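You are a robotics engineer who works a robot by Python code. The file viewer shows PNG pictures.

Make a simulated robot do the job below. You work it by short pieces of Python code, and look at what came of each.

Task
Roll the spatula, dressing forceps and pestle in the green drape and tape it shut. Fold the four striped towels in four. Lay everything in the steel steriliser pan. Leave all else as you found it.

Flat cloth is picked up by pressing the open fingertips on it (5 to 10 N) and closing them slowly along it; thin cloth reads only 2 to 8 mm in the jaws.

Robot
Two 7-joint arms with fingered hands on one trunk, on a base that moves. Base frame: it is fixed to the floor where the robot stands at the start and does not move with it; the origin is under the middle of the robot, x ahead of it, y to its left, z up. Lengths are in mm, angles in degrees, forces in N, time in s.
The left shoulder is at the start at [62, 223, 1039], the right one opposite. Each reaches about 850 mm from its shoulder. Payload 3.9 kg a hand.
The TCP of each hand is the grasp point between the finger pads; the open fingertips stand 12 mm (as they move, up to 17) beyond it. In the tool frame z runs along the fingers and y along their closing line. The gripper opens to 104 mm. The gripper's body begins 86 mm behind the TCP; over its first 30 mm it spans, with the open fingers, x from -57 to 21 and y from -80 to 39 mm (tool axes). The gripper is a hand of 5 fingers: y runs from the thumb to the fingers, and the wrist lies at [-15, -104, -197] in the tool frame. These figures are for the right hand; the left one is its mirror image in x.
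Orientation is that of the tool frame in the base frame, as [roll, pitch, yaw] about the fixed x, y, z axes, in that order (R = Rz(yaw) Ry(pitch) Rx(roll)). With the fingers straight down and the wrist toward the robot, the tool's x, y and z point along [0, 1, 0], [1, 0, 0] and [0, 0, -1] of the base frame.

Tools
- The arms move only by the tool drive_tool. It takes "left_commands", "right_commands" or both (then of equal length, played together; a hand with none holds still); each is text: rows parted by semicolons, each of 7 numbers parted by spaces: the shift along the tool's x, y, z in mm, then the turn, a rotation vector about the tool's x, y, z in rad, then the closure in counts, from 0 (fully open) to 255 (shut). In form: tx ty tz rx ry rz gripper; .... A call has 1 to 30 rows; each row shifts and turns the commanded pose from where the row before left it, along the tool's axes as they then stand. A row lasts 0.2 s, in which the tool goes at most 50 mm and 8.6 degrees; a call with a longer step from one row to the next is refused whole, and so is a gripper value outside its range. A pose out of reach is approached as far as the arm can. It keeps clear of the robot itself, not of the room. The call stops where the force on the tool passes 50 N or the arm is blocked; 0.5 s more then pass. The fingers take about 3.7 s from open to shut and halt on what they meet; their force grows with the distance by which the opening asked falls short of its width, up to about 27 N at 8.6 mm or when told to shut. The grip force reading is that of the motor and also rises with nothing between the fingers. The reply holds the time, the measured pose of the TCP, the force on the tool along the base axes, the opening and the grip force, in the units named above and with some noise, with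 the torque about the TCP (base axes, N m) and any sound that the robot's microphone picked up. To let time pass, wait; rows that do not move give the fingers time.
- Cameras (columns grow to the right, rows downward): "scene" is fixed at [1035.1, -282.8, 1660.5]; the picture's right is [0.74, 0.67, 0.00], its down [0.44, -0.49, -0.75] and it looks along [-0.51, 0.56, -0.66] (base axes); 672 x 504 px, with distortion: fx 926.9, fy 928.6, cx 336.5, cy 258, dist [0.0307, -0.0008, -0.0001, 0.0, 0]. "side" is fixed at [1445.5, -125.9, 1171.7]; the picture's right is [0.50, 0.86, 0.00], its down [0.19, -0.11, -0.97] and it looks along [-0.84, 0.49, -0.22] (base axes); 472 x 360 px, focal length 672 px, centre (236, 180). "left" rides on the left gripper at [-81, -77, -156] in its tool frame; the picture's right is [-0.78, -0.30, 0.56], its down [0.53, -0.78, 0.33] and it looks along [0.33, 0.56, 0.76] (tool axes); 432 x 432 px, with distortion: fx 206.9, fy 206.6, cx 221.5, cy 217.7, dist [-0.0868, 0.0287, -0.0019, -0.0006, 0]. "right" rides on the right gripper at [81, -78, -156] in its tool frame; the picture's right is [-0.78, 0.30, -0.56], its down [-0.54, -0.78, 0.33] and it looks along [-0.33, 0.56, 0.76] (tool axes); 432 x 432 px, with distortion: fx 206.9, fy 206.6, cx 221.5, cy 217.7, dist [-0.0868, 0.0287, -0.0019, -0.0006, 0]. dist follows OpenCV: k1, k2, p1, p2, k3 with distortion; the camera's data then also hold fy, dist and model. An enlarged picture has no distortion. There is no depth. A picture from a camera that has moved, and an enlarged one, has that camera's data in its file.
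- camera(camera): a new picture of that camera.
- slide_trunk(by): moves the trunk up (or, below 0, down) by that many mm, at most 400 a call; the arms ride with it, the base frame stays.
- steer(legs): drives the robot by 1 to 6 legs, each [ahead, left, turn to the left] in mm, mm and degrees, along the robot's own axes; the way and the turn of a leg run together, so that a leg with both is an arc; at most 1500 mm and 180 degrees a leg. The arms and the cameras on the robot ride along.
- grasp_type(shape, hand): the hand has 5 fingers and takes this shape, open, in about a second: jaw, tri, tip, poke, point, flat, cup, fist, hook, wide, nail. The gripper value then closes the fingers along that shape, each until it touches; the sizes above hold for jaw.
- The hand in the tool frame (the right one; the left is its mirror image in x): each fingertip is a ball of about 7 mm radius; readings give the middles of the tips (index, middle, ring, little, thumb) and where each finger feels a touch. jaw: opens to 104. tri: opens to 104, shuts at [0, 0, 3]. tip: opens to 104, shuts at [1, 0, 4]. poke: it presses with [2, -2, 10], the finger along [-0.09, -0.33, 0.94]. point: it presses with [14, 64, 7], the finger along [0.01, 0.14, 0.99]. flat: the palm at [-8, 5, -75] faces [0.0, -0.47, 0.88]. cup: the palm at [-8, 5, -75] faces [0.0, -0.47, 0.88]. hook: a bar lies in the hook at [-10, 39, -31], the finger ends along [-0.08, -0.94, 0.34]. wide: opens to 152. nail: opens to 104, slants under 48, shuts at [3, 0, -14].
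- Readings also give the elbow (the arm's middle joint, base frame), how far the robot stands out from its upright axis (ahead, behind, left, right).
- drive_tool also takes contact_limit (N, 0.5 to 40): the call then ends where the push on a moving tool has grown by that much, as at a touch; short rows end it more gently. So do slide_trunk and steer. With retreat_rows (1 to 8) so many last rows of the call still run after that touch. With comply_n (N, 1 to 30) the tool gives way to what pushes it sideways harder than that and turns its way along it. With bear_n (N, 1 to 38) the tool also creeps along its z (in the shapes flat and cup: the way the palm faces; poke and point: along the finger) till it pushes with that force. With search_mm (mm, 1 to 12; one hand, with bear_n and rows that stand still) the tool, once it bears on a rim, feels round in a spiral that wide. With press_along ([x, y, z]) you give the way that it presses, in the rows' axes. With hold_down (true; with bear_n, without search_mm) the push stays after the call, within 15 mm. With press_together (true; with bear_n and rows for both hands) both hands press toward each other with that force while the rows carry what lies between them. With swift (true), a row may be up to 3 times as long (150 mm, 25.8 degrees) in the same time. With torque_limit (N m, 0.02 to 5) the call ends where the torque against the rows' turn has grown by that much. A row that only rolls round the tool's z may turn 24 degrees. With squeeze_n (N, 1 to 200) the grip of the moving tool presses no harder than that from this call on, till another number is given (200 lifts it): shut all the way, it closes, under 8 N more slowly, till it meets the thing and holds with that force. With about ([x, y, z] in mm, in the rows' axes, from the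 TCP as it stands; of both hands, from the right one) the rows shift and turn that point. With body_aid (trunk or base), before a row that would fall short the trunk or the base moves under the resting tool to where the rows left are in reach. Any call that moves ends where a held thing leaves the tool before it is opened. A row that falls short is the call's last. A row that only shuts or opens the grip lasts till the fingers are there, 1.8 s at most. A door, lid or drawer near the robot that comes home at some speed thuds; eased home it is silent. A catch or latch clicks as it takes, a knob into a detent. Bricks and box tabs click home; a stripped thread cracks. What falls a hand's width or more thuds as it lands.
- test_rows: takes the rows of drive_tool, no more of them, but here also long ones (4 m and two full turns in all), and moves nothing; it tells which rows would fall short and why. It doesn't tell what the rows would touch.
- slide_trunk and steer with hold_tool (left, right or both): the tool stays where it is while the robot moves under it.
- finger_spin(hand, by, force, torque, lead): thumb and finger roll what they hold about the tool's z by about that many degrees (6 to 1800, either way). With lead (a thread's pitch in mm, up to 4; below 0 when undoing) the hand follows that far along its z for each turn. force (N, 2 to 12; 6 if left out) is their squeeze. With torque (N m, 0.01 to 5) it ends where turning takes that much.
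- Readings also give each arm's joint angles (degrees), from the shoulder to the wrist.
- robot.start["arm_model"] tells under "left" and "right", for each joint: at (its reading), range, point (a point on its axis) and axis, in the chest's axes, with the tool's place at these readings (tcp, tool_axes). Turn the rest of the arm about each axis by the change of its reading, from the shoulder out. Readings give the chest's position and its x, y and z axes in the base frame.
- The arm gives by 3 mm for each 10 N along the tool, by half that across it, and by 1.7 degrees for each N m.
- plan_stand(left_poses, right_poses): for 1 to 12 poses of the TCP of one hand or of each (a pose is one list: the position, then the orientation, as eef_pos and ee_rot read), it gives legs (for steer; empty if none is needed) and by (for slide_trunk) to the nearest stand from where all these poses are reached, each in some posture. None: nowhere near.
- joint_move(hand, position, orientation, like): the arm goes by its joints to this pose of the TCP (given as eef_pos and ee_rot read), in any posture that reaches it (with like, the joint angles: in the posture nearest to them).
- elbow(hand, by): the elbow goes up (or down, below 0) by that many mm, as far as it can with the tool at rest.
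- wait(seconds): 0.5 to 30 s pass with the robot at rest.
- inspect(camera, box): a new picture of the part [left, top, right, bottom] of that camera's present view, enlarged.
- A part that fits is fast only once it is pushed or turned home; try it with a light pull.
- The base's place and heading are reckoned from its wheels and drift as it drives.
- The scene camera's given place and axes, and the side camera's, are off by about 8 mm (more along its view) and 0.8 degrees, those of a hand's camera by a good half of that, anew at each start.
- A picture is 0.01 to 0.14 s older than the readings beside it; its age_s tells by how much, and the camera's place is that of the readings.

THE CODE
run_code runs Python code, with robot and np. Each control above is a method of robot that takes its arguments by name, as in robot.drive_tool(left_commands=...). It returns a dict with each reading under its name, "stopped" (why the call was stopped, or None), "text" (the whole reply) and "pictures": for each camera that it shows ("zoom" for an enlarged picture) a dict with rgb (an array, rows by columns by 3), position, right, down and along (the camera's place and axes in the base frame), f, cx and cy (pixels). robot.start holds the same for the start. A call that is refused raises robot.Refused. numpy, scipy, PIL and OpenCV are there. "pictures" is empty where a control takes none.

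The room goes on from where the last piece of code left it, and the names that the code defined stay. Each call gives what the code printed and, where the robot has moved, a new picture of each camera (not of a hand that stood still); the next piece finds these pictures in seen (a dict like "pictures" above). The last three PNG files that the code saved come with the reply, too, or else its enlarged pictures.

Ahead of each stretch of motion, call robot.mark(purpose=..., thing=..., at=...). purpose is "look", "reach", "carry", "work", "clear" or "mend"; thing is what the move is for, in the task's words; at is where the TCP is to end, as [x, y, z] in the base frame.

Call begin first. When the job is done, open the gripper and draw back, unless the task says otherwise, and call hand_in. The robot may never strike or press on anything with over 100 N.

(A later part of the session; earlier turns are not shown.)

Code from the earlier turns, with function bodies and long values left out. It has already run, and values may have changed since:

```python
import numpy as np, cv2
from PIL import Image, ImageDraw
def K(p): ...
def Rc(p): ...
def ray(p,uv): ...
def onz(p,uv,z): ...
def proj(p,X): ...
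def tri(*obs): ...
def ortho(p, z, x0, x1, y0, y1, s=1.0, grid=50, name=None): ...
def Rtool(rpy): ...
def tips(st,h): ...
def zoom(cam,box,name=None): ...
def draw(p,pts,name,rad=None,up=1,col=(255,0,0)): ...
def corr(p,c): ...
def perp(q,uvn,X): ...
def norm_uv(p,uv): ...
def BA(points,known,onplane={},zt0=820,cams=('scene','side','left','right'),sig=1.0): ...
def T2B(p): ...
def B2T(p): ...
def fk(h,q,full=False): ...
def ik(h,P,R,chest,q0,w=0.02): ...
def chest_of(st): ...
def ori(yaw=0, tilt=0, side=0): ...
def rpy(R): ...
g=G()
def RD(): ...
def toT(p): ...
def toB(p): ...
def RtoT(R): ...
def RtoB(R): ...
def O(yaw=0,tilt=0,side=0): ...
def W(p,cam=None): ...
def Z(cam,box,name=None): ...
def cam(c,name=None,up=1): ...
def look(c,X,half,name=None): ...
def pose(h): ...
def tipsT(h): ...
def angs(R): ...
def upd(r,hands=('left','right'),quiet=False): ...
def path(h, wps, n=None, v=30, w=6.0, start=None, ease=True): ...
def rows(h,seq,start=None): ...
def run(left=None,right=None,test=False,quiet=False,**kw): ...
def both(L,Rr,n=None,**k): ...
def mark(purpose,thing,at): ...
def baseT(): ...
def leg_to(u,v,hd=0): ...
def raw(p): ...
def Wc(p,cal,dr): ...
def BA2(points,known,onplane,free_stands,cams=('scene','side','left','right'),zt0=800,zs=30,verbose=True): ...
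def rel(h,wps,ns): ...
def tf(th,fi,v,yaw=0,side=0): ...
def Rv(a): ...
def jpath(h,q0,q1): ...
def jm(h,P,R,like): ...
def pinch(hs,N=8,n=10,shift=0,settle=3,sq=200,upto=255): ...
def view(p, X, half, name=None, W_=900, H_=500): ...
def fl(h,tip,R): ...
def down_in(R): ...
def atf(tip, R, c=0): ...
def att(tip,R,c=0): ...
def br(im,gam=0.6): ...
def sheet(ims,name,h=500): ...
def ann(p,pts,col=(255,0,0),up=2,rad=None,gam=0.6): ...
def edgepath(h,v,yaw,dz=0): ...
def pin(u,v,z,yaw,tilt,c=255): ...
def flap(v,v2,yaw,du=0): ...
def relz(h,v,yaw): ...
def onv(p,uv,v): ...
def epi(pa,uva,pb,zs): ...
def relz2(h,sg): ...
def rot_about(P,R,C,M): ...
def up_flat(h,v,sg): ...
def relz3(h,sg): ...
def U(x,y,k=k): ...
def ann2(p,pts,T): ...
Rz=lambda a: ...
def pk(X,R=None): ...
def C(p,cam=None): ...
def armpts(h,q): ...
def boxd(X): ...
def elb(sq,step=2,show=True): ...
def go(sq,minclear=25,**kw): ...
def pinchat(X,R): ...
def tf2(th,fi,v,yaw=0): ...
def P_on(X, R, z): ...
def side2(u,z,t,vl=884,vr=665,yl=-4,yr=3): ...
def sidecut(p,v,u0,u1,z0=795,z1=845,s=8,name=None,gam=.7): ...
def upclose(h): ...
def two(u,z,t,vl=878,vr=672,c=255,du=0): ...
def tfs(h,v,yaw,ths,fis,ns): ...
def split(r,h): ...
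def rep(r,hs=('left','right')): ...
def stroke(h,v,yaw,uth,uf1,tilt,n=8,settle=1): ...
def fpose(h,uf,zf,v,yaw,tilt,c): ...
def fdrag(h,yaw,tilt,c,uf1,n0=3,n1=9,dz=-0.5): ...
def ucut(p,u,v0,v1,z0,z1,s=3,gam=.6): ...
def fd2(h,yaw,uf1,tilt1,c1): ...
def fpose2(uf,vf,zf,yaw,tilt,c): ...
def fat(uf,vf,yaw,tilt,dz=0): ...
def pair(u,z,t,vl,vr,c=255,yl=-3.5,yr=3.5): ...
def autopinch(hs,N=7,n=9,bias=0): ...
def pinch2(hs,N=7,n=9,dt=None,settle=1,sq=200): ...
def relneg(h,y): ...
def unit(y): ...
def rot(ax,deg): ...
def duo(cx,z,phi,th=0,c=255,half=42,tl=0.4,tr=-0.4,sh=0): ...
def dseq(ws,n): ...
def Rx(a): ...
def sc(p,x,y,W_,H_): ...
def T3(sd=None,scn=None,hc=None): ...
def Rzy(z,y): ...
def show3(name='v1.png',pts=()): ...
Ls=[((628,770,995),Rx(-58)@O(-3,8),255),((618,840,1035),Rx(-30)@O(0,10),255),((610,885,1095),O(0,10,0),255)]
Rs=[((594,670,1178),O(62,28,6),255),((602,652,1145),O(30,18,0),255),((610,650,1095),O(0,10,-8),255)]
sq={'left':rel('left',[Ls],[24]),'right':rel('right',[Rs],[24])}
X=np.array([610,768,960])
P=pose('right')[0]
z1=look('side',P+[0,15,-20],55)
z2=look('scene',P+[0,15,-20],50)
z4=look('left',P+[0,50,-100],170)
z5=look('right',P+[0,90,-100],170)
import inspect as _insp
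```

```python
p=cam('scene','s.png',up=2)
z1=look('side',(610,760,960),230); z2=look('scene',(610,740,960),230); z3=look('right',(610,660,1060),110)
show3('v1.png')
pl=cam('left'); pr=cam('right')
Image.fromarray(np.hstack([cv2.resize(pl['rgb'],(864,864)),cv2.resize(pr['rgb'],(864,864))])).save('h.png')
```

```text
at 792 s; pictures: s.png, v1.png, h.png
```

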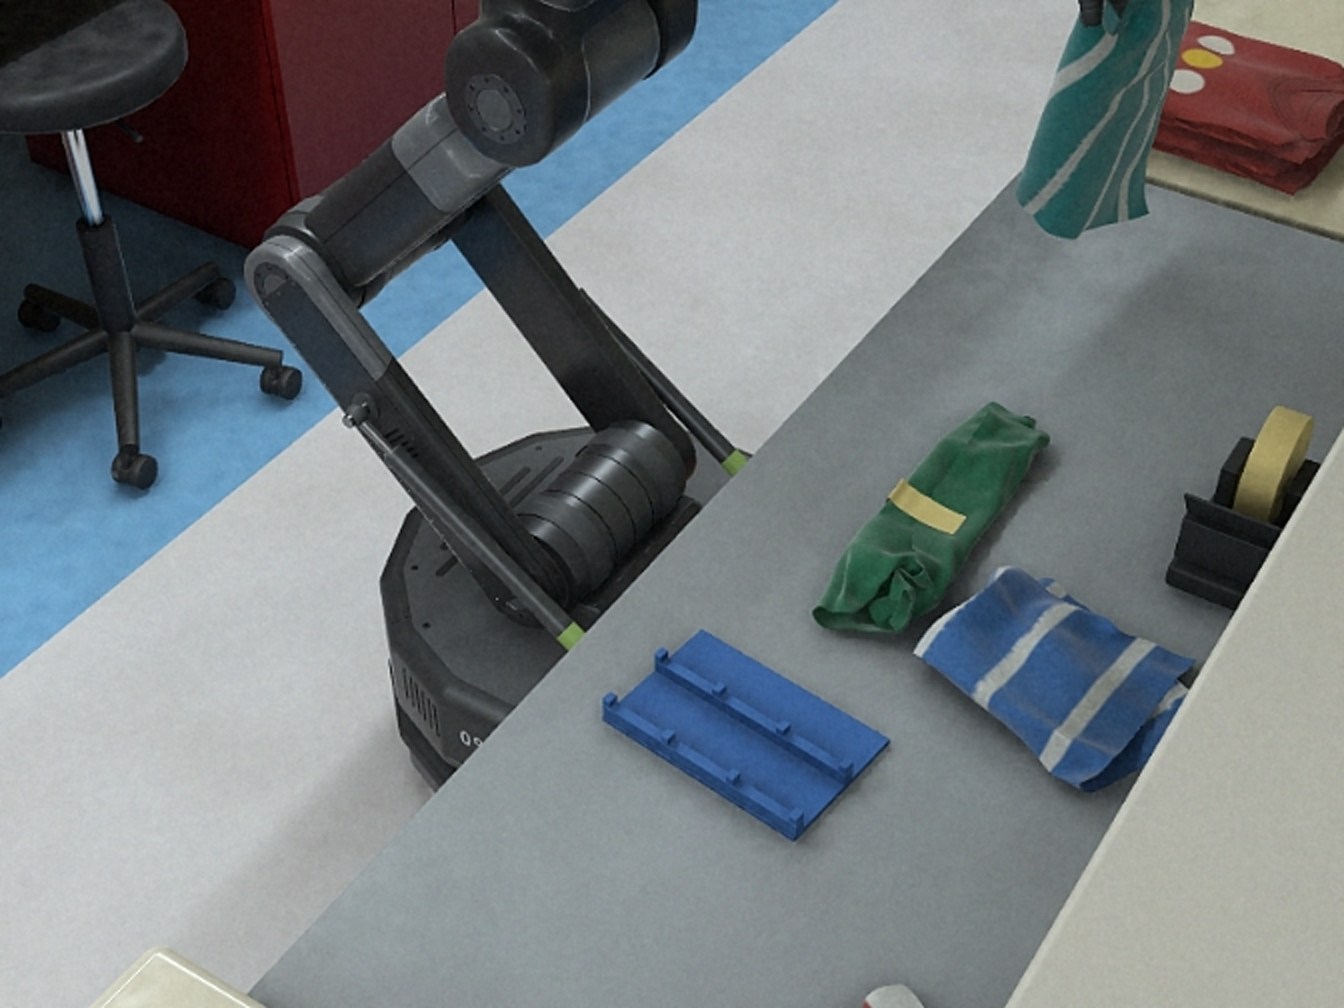

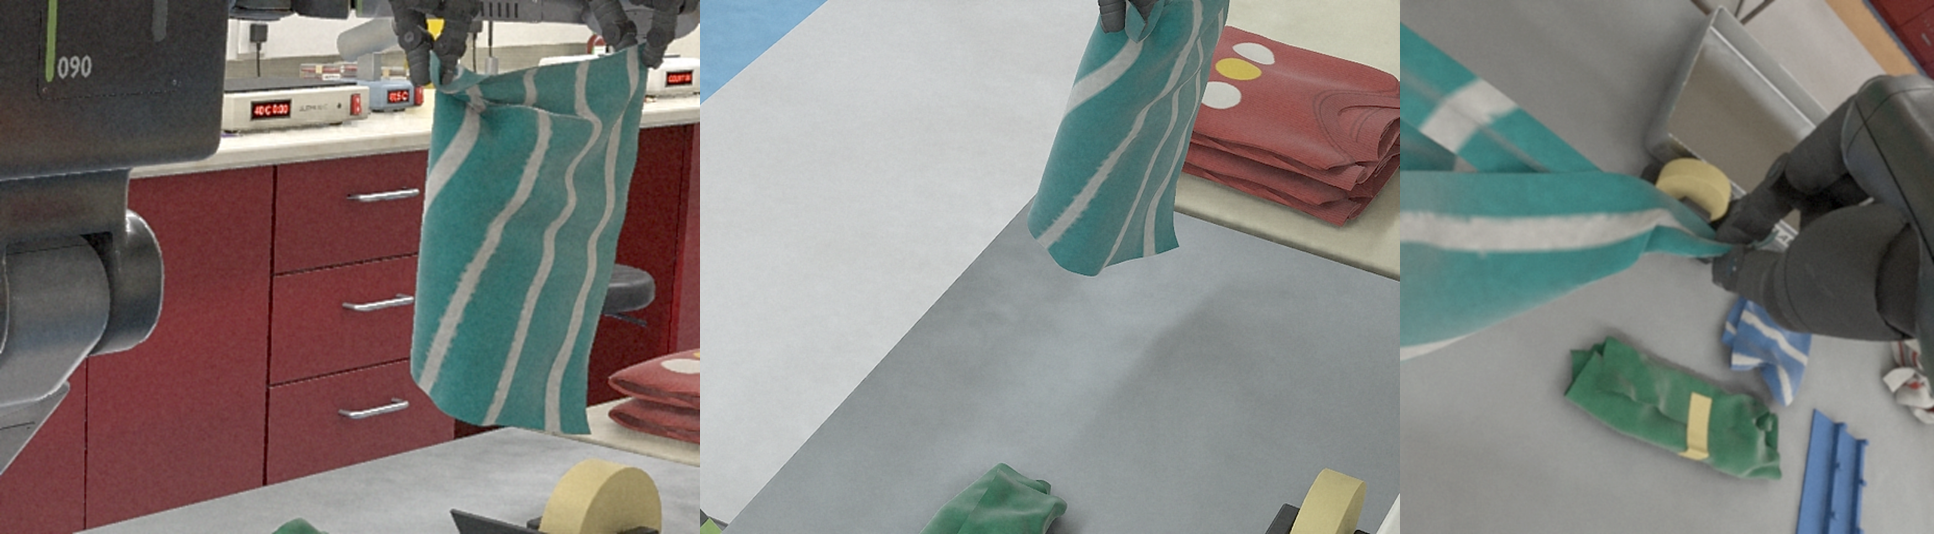

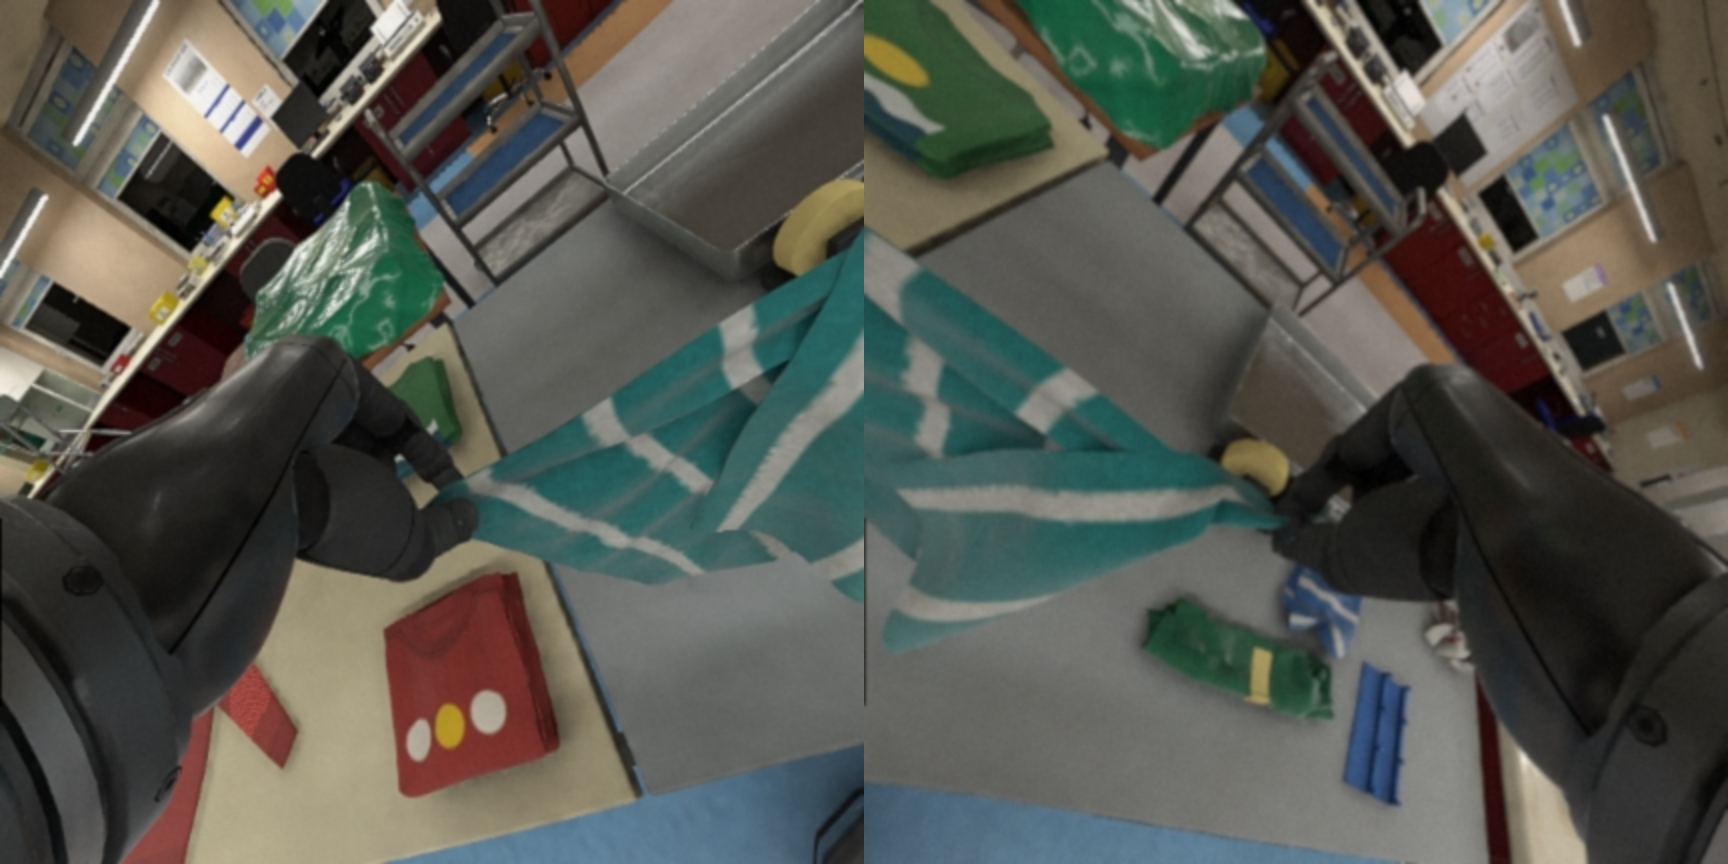

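```python
z1=look('side',(610,690,1070),90); z2=look('scene',(610,680,1060),70); z3=look('right',(610,660,1090),45)
show3('v1.png')
za=look('left',(590,720,1030),130); zb=look('right',(590,740,1000),170)
Image.fromarray(np.hstack([cv2.resize(ann(za,(),up=2,gam=.8),(900,900)),cv2.resize(ann(zb,(),up=2,gam=.8),(900,900))])).save('h.png')
```

```text
at 792 s; pictures: v1.png, h.png
```

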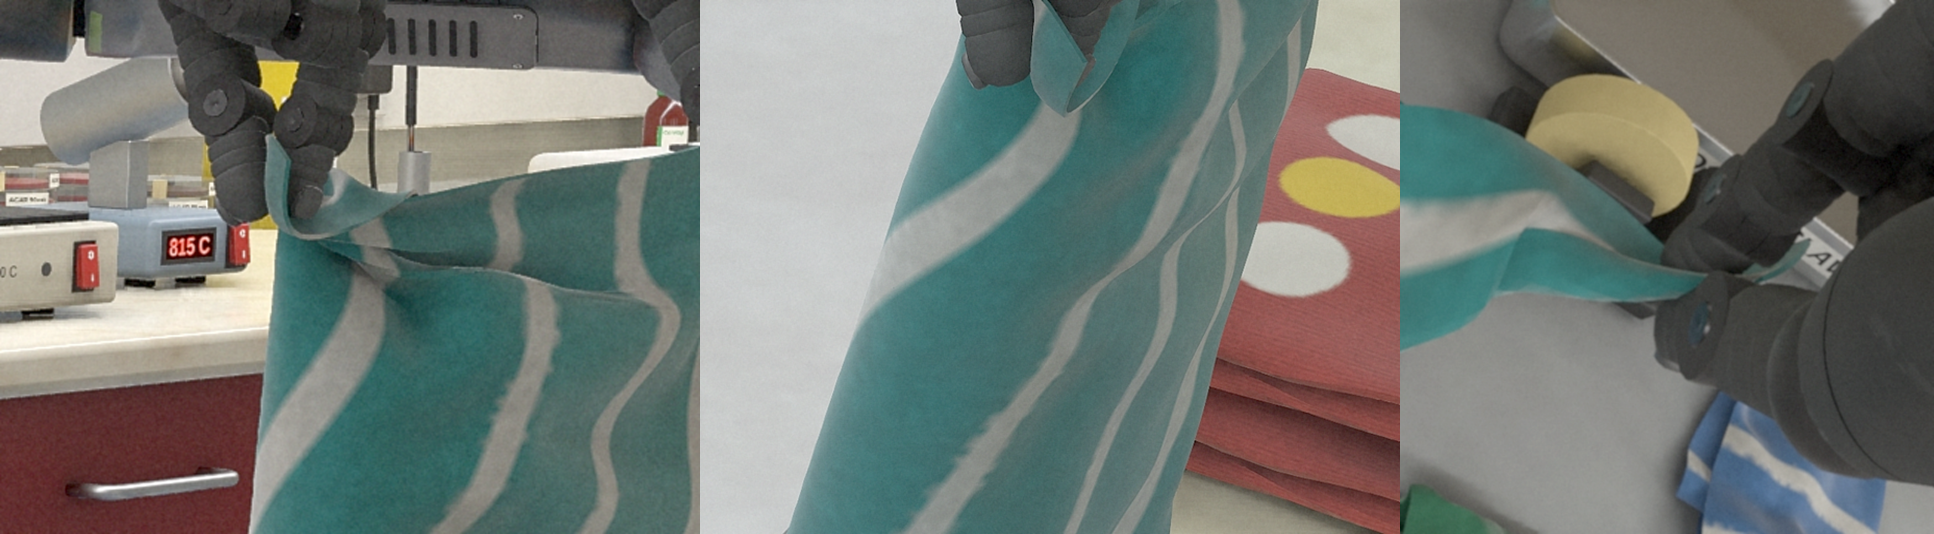

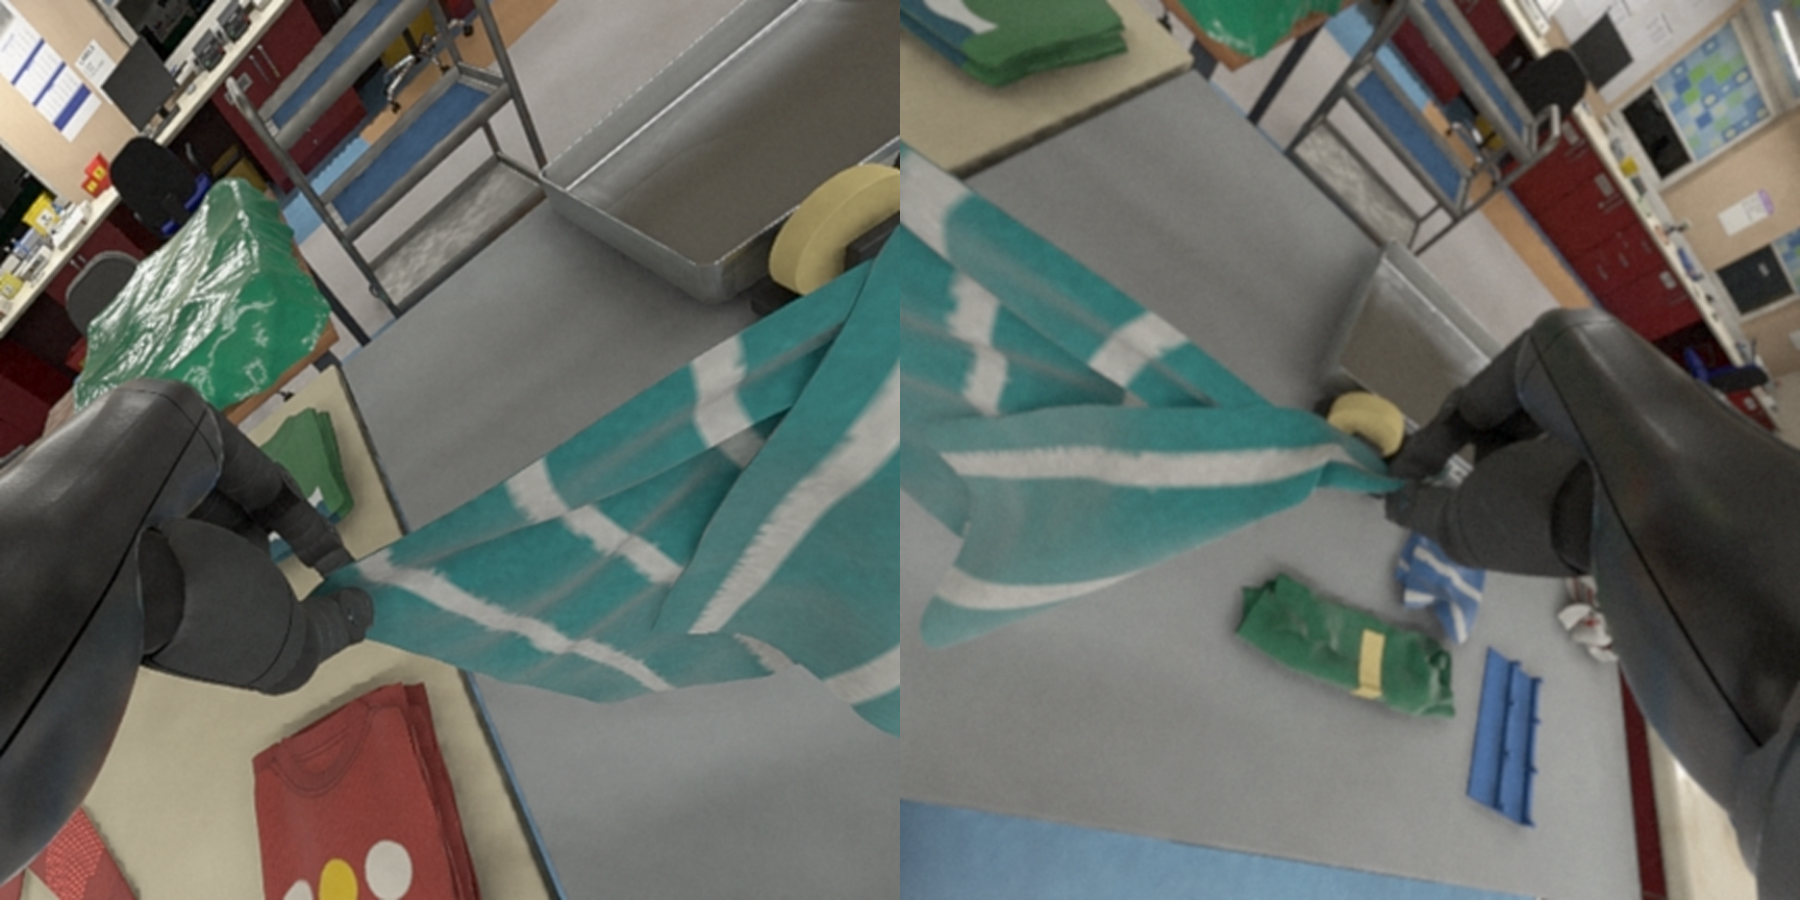

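```python
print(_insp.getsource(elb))
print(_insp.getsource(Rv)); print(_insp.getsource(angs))
for yw,tl in ((90,25),(110,25),(130,25),(150,20)):
    s=rel('right',[[((610,656,1096),O(yw/2,(10+tl)/2,-4),255),((610,660,1096),O(yw,tl,0),255)]],[26])
    print(yw,tl,elb({'right':s}))
    print(robot.test_rows(right_commands=rows('right',s))['text'][:400])
print(g.st['text'][:1500] if 'text' in g.st else g.st.keys())
```

```text
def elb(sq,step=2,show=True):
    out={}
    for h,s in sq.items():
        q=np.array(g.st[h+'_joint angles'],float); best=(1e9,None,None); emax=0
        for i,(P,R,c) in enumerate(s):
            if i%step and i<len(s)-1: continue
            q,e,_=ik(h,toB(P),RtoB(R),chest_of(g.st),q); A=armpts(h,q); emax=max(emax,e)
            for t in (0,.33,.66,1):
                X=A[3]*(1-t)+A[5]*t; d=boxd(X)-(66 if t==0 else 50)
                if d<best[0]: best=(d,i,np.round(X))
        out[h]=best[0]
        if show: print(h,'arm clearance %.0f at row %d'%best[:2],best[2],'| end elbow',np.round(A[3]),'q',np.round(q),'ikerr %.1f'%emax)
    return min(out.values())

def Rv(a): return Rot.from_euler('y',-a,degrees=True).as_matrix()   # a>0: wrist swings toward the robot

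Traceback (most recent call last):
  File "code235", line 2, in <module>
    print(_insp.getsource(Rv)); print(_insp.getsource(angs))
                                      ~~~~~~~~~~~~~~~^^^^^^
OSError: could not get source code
at 792 s; pictures: none, as the robot has not moved
```

```python
for yw,tl in ((90,25),(110,25),(130,25),(150,20)):
    s=rel('right',[[((610,656,1096),O(yw/2,(10+tl)/2,-4),255),((610,660,1096),O(yw,tl,0),255)]],[26])
    print(yw,tl,elb({'right':s}))
    print(robot.test_rows(right_commands=rows('right',s))['text'][:400])
print(g.st['right_joint angles'],g.st['left_joint angles'])
print([j['range'] for j in robot.start['arm_model']['right']['joints']] if 'joints' in robot.start['arm_model']['right'] else robot.start['arm_model']['right'])
print(O(90,30,0).round(2)); print(O(0,0,20).round(2))
```

```text
right arm clearance 221 at row 25 [ 404.  343. 1077.] | end elbow [ 404.  343. 1077.] q [ 73.  39. -43.  88. 116. -79. -44.] ikerr 0.0
90 25 221.30170840040444
every row is in reach
right fingertips at the last pose, as now bent (base frame): [[489.0, 749.0, 1094.0], [505.0, 717.0, 1148.0], [523.0, 715.0, 1154.0], [535.0, 715.0, 1158.0], [494.0, 740.0, 1090.0]]
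right arm clearance 234 at row 20 [ 407.  343. 1091.] | end elbow [ 435.  378. 1109.] q [ 81.  32. -52.  70. 129. -94. -64.] ikerr 0.0
110 25 233.8283597313843
every row is in reach
right fingertips at the last pose, as now bent (base frame): [[487.0, 747.0, 1094.0], [513.0, 723.0, 1148.0], [531.0, 727.0, 1154.0], [542.0, 731.0, 1158.0], [495.0, 741.0, 1090.0]]
right arm clearance 243 at row 16 [ 400.  332. 1098.] | end elbow [ 462.  431. 1151.] q [  91.   23.  -65.   50.  138. -111.  -82.] ikerr 0.0
130 25 242.7333142000997
every row is in reach
right fingertips at the last pose, as now bent (base frame): [[485.0, 745.0, 1094.0], [519.0, 731.0, 1148.0], [534.0, 741.0, 1154.0], [543.0, 748.0, 1158.0], [495.0, 742.0, 1090.0]]
right arm clearance 260 at row 14 [ 403.  331. 1116.] | end elbow [ 462.  471. 1240.] q [ 110.   15. -112.   44.  164. -115. -111.] ikerr 15.3
150 20 259.76258844484937
right hand would fall short: row 25 (row 25: joint 5, 6 at its end (1 is at the shoulder); short by 1.0 mm and 4.0 degrees; no clear posture reaches the last pose from here; it does with the base 100.0 mm ahead and 0.0 to the left; it does with the tool turned by [6.0, -13.0, -4.0] degrees about the base axes; with body_aid the robot looks for a place from which the rows are in reach)
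right finger
[120.0, 35.2, -97.8, 117.7, 65.1, -87.5, 80.9] [88.5, 37.2, -61.2, 120.2, 52.1, -101.9, 67.9]
{'at': [127.7, 12.26, -81.79, 106.16, -97.6, 98.37, -87.34], 'range': [[-66.0, 170.0], [-23.0, 147.0], [-147.0, 147.0], [2.0, 144.0], [-164.0, 164.0], [-115.0, 115.0], [-172.0, 172.0]], 'point': [[39.0, -155.6, 0.2], [39.1, -225.1, 0.1], [115.0, -246.1, 58.8], [293.8, -275.6, 200.8], [295.6, -178.7, 220.1], [266.8, 24.4, 234.0], [307.4, 24.6, 196.9]], 'axis': [[0.0004, -1.0, -0.0019], [0.6122, 0.0018, -0.7907], [0.7728, -0.2133, 0.5978], [-0.6298, -0.1412, 0.7638], [-0.1397, 0.9879, 0.0674], [-0.6741, -0.045, -0.7373], [0.7379, 0.0031, -0.6749]], 'slides': [False, False, False, False, False, False, False], 'tcp': [405.6, 40.1, 59.3], 'tool_axes': [[-0.0013, 1.0, 0.0032], [0.9831, 0.0007, 0.1832], [0.1832, 0.0034, -0.9831]]}
[[-1.   0.   0. ]
 [ 0.   0.9  0.5]
 [ 0.   0.5 -0.9]]
[[ 0.   1.  -0. ]
 [ 0.9 -0.   0.3]
 [ 0.3  0.  -0.9]]
at 792 s; pictures: scene, side
```

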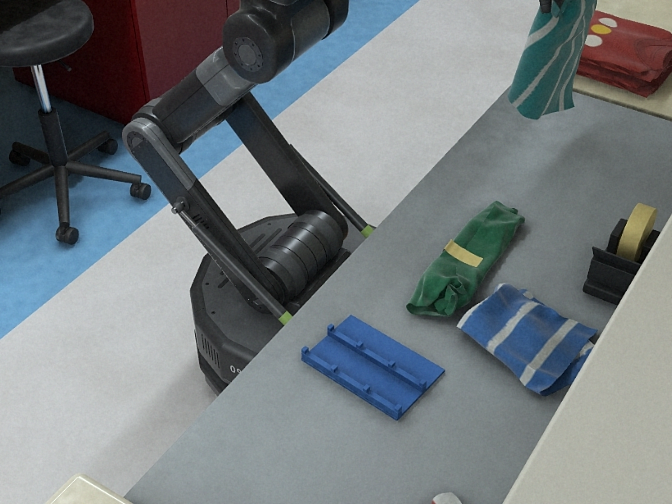

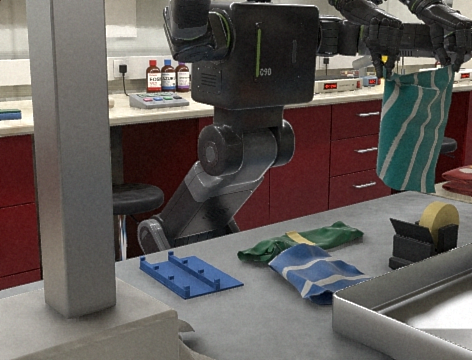

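```python
mark('mend','teal striped towel: unwind the twisted corner',(610,655,1096))
s=rel('right',[[((610,655,1096),O(62,18,-4),255),((610,655,1096),O(125,25,0),255)]],[24])
r=go({'right':s})
z1=look('side',(610,760,960),230); z2=look('scene',(610,740,960),230); z3=look('right',(610,690,1040),130)
show3('v1.png')
pl=cam('left'); pr=cam('right')
Image.fromarray(np.hstack([cv2.resize(pl['rgb'],(864,864)),cv2.resize(pr['rgb'],(864,864))])).save('h.png')
```

```text
right arm clearance 240 at row 16 [ 405.  338. 1096.] | end elbow [ 455.  412. 1141.] q [  89.   26.  -62.   55.  137. -107.  -78.] ikerr 0.0
t 797.0 stopped: None
  right [ 609.6  656.5 1095.5] ang [124.7  25.2   0.2] F [1.  6.8 0.8] open 0.0 ff 9.1 q [93, 28, -73, 56, 144, -104, -81]
   right joints allow a turn about the tool's z of [240.0, -20.0]
   stops so far 1
at 797 s; pictures: scene, right, side, v1.png, h.png
```

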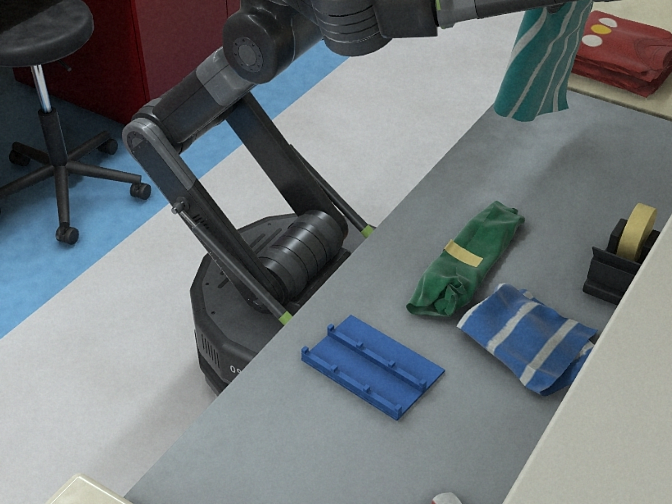

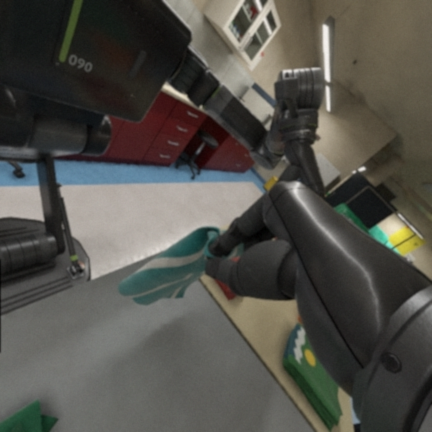

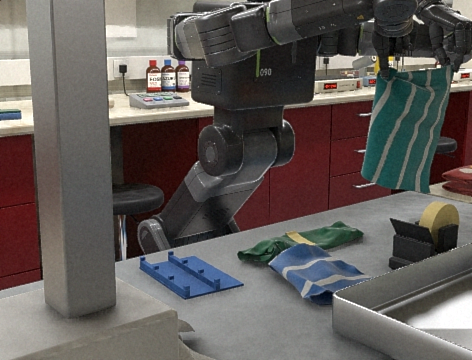

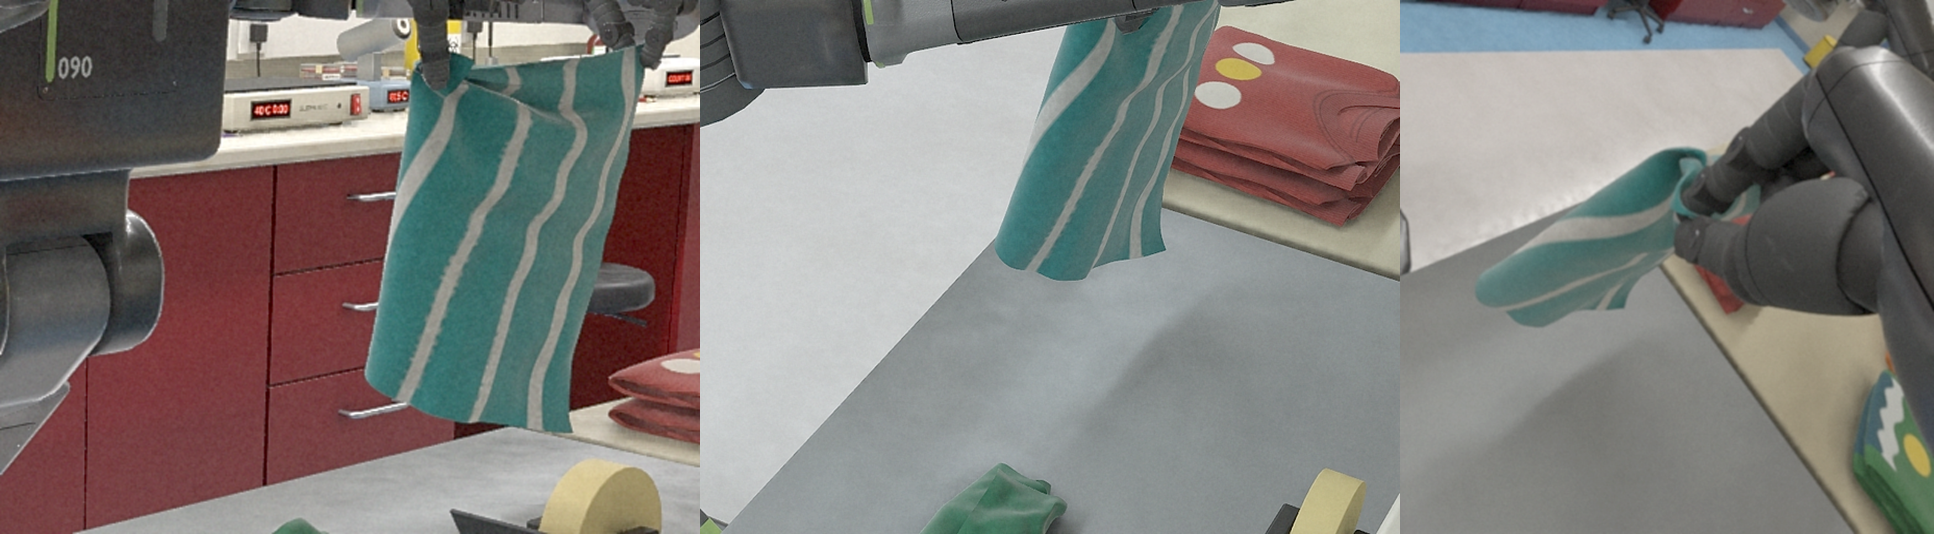

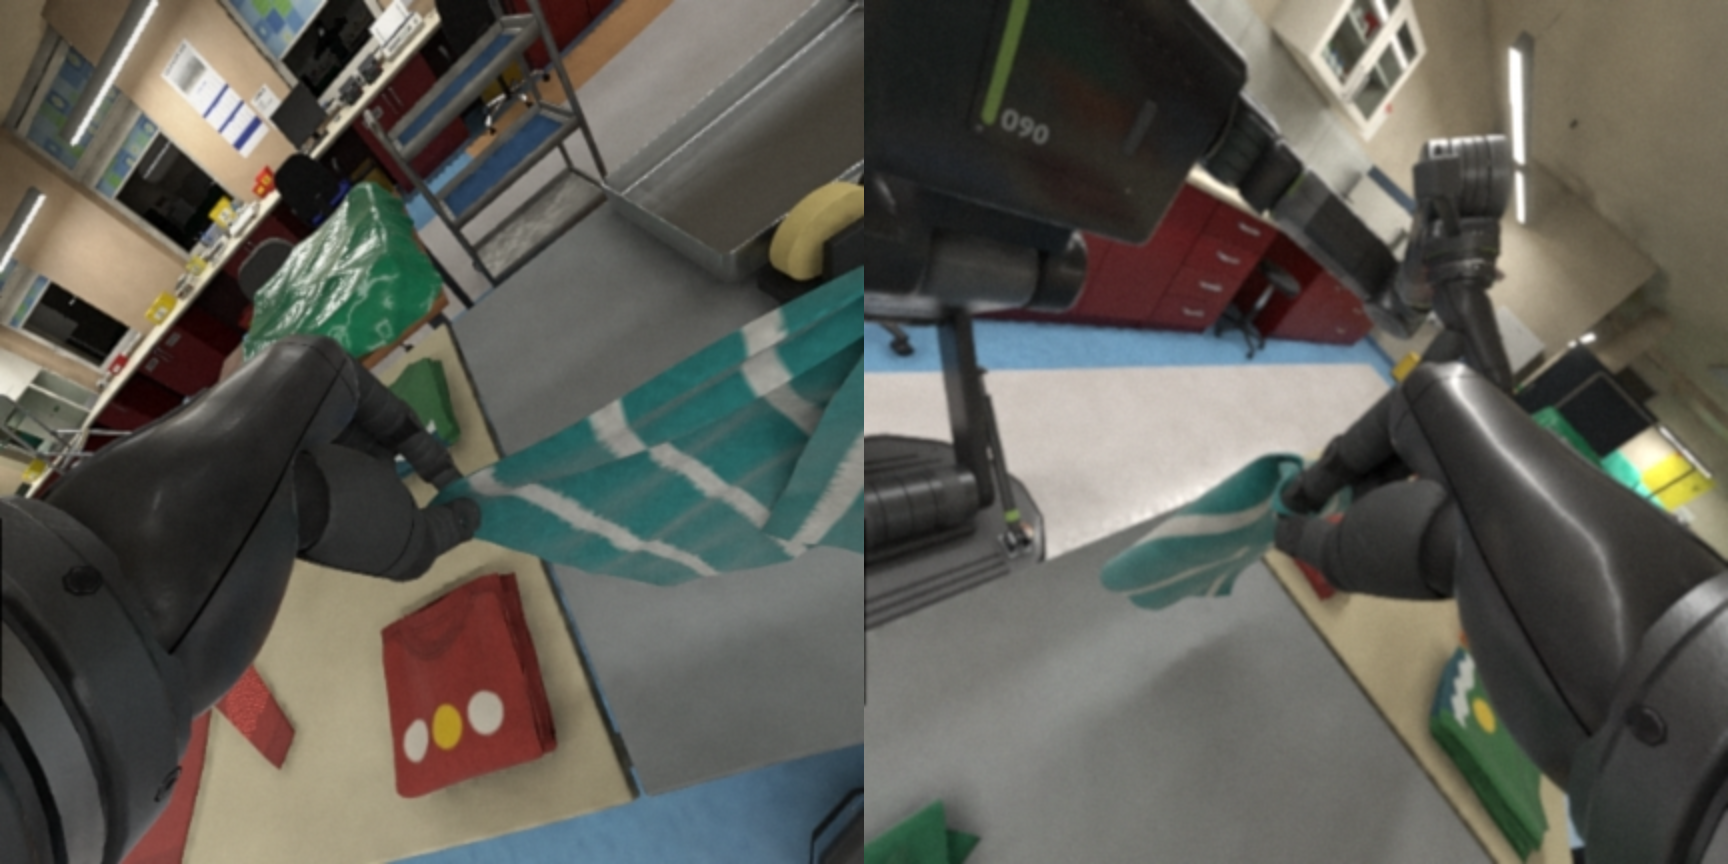

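```python
z1=look('side',(610,680,1075),70); z2=look('left',(590,720,1040),150); z3=look('right',(610,660,1090),45)
show3('v1.png')
r=robot.wait(seconds=0.5); upd(r); print(r['left_force'] if 'left_force' in r else r.keys())
```

```text
t 797.9 stopped: None
  left [ 608.9  883.5 1094.1] ang [-0.5 10.3 -0.2] F [-0.4 -7.1  0.4] open 5.0 ff 8.8 q [88, 37, -61, 120, 52, -102, 68]
  right [ 609.5  656.2 1095.4] ang [124.8  25.2   0.3] F [1.1 6.6 0.8] open 0.0 ff 8.8 q [93, 28, -73, 56, 144, -104, -81]
   left_mean force [0.74, -7.02, 0.42]
   right_mean force [0.05, 6.69, 0.86]
   stops so far 1
dict_keys(['stopped', 'text', 't', 'left_eef_pos', 'left_ee_rot', 'left_wrist_force', 'left_mean force', 'left_moment', 'left_opening', 'left_finger_force', 'left_shape', 'left_fingertips', 'left_joint angles', 'left_elbow', 'right_eef_pos', 'right_ee_rot', 'right_wrist_force', 'right_mean force', 'right_moment', 'right_opening', 'right_finger_force', 'right_shape', 'right_fingertips', 'right_joint angles', 'right_elbow', 'trunk travel left (down, up)', 'robot x, y, heading', 'stands out', 'chest position', 'chest axes', 'stops so far', 'pictures'])
at 798 s; pictures: scene, side, v1.png
```

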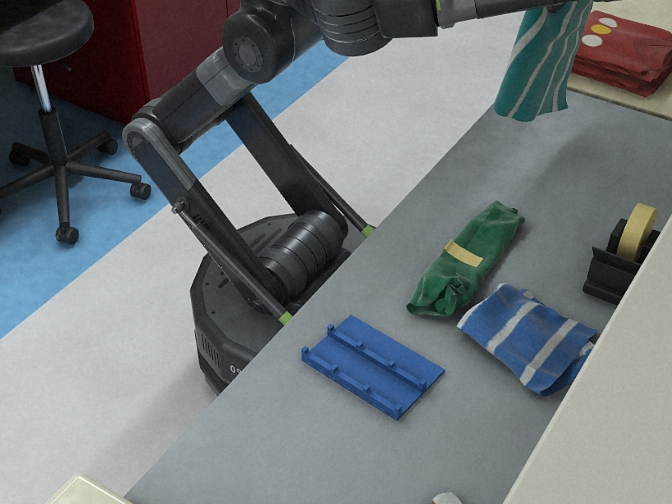

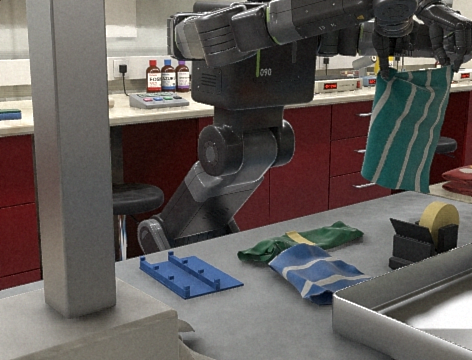

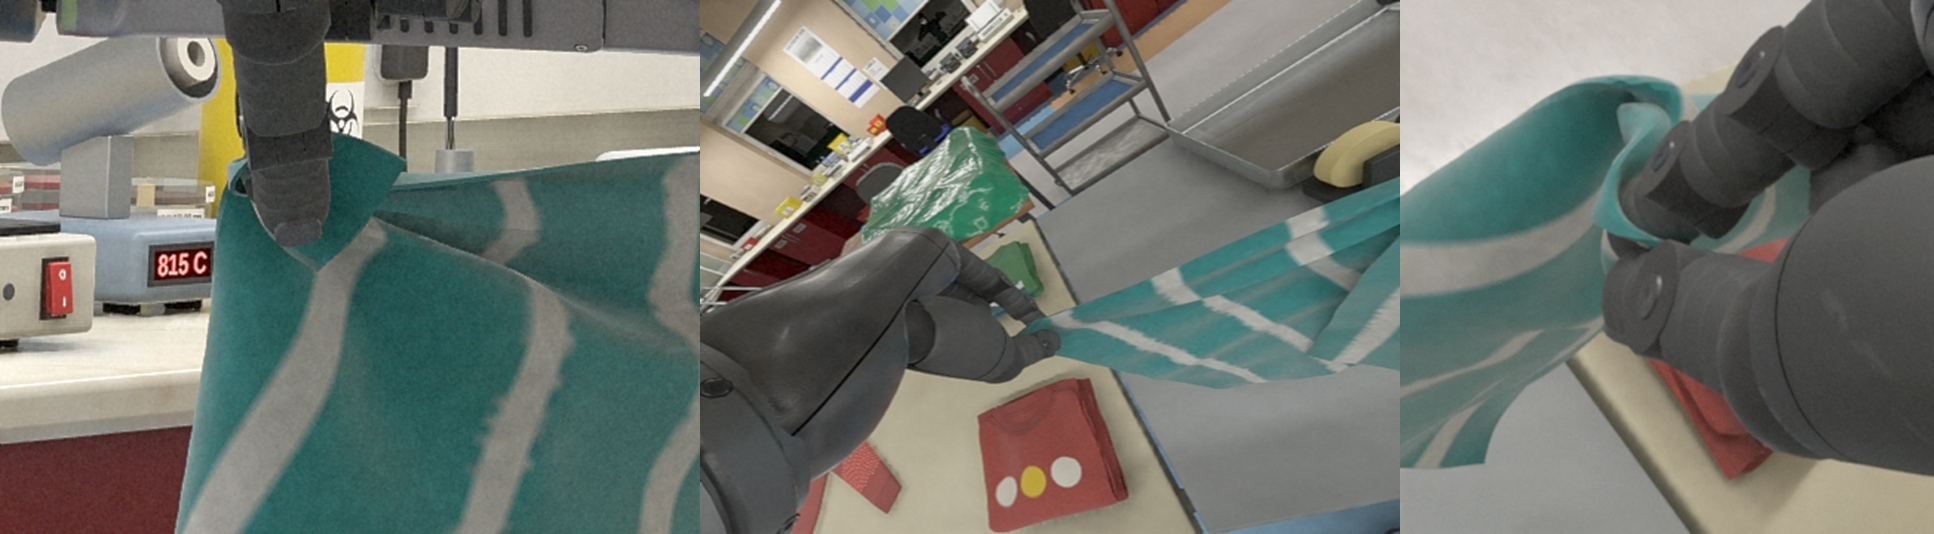

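```python
for yw,tl in ((35,95),(20,105),(45,80)):
    s=rel('right',[[((610,660,1096),O(80,50,0),255),((610,656,1096),O(yw,tl,0),255)]],[24])
    print(yw,tl,elb({'right':s}))
    print(robot.test_rows(right_commands=rows('right',s))['text'][:400])
```

```text
right arm clearance 114 at row 23 [375. 536. 925.] | end elbow [199. 536. 830.] q [  8.   1.   0. 118. 120. -29. -98.] ikerr 0.0
35 95 114.42168061508491
every row is in reach
right fingertips at the last pose, as now bent (base frame): [[495.0, 743.0, 1105.0], [458.0, 691.0, 1088.0], [465.0, 675.0, 1086.0], [470.0, 663.0, 1085.0], [497.0, 740.0, 1093.0]]
right arm clearance 95 at row 23 [462. 586. 944.] | end elbow [180. 614. 836.] q [   4.  -13.    1.  114.  136.  -34. -133.] ikerr 0.0
20 105 95.38599483269712
every row is in reach
right fingertips at the last pose, as now bent (base frame): [[495.0, 742.0, 1105.0], [449.0, 704.0, 1078.0], [452.0, 686.0, 1074.0], [454.0, 673.0, 1073.0], [498.0, 739.0, 1093.0]]
right arm clearance 128 at row 14 [330. 390. 921.] | end elbow [230. 433. 854.] q [ 14.  19.  -4. 121.  98. -27. -57.] ikerr 0.0
45 80 128.01727027913358
every row is in reach
right fingertips at the last pose, as now bent (base frame): [[495.0, 745.0, 1103.0], [466.0, 686.0, 1104.0], [476.0, 670.0, 1103.0], [483.0, 659.0, 1104.0], [496.0, 739.0, 1092.0]]
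at 798 s; pictures: scene, side
```

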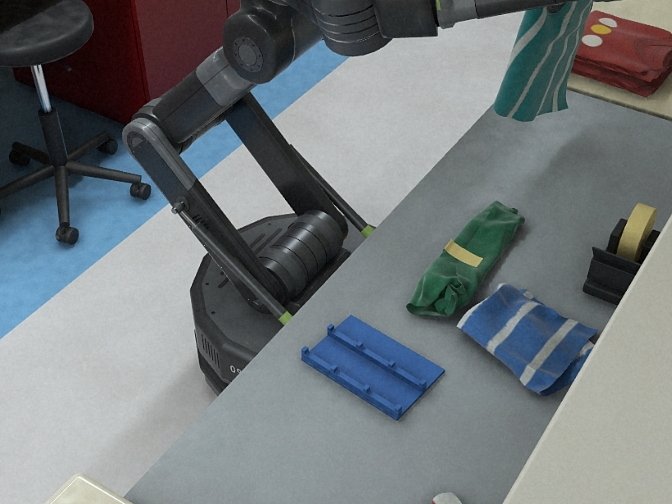

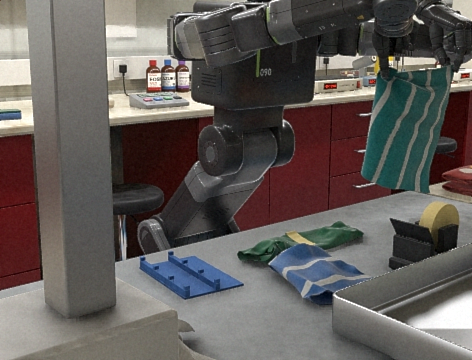

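```python
mark('mend','teal striped towel: unwind the twisted corner',(610,654,1096))
s=rel('right',[[((610,660,1096),O(80,52,0),255),((610,654,1096),O(35,100,0),255)]],[24])
r=go({'right':s})
z1=look('side',(610,760,960),230); z2=look('scene',(610,740,960),230); z3=look('right',(610,700,1010),150)
show3('v1.png')
pl=cam('left'); pr=cam('right')
Image.fromarray(np.hstack([cv2.resize(pl['rgb'],(864,864)),cv2.resize(pr['rgb'],(864,864))])).save('h.png')
```

```text
right arm clearance 102 at row 23 [381. 547. 915.] | end elbow [201. 560. 830.] q [   8.   -4.    3.  114.  127.  -35. -107.] ikerr 0.0
t 803.1 stopped: None
  right [ 610.2  652.4 1096.2] ang [-144.2   80.   179.4] F [2.  3.4 2.9] open 0.0 ff 9.2 q [8, 4, -2, 114, 139, -30, -115]
   right joints allow a turn about the tool's z of [60.0, -310.0]
   stops so far 1
at 804 s; pictures: scene, right, side, v1.png, h.png
```

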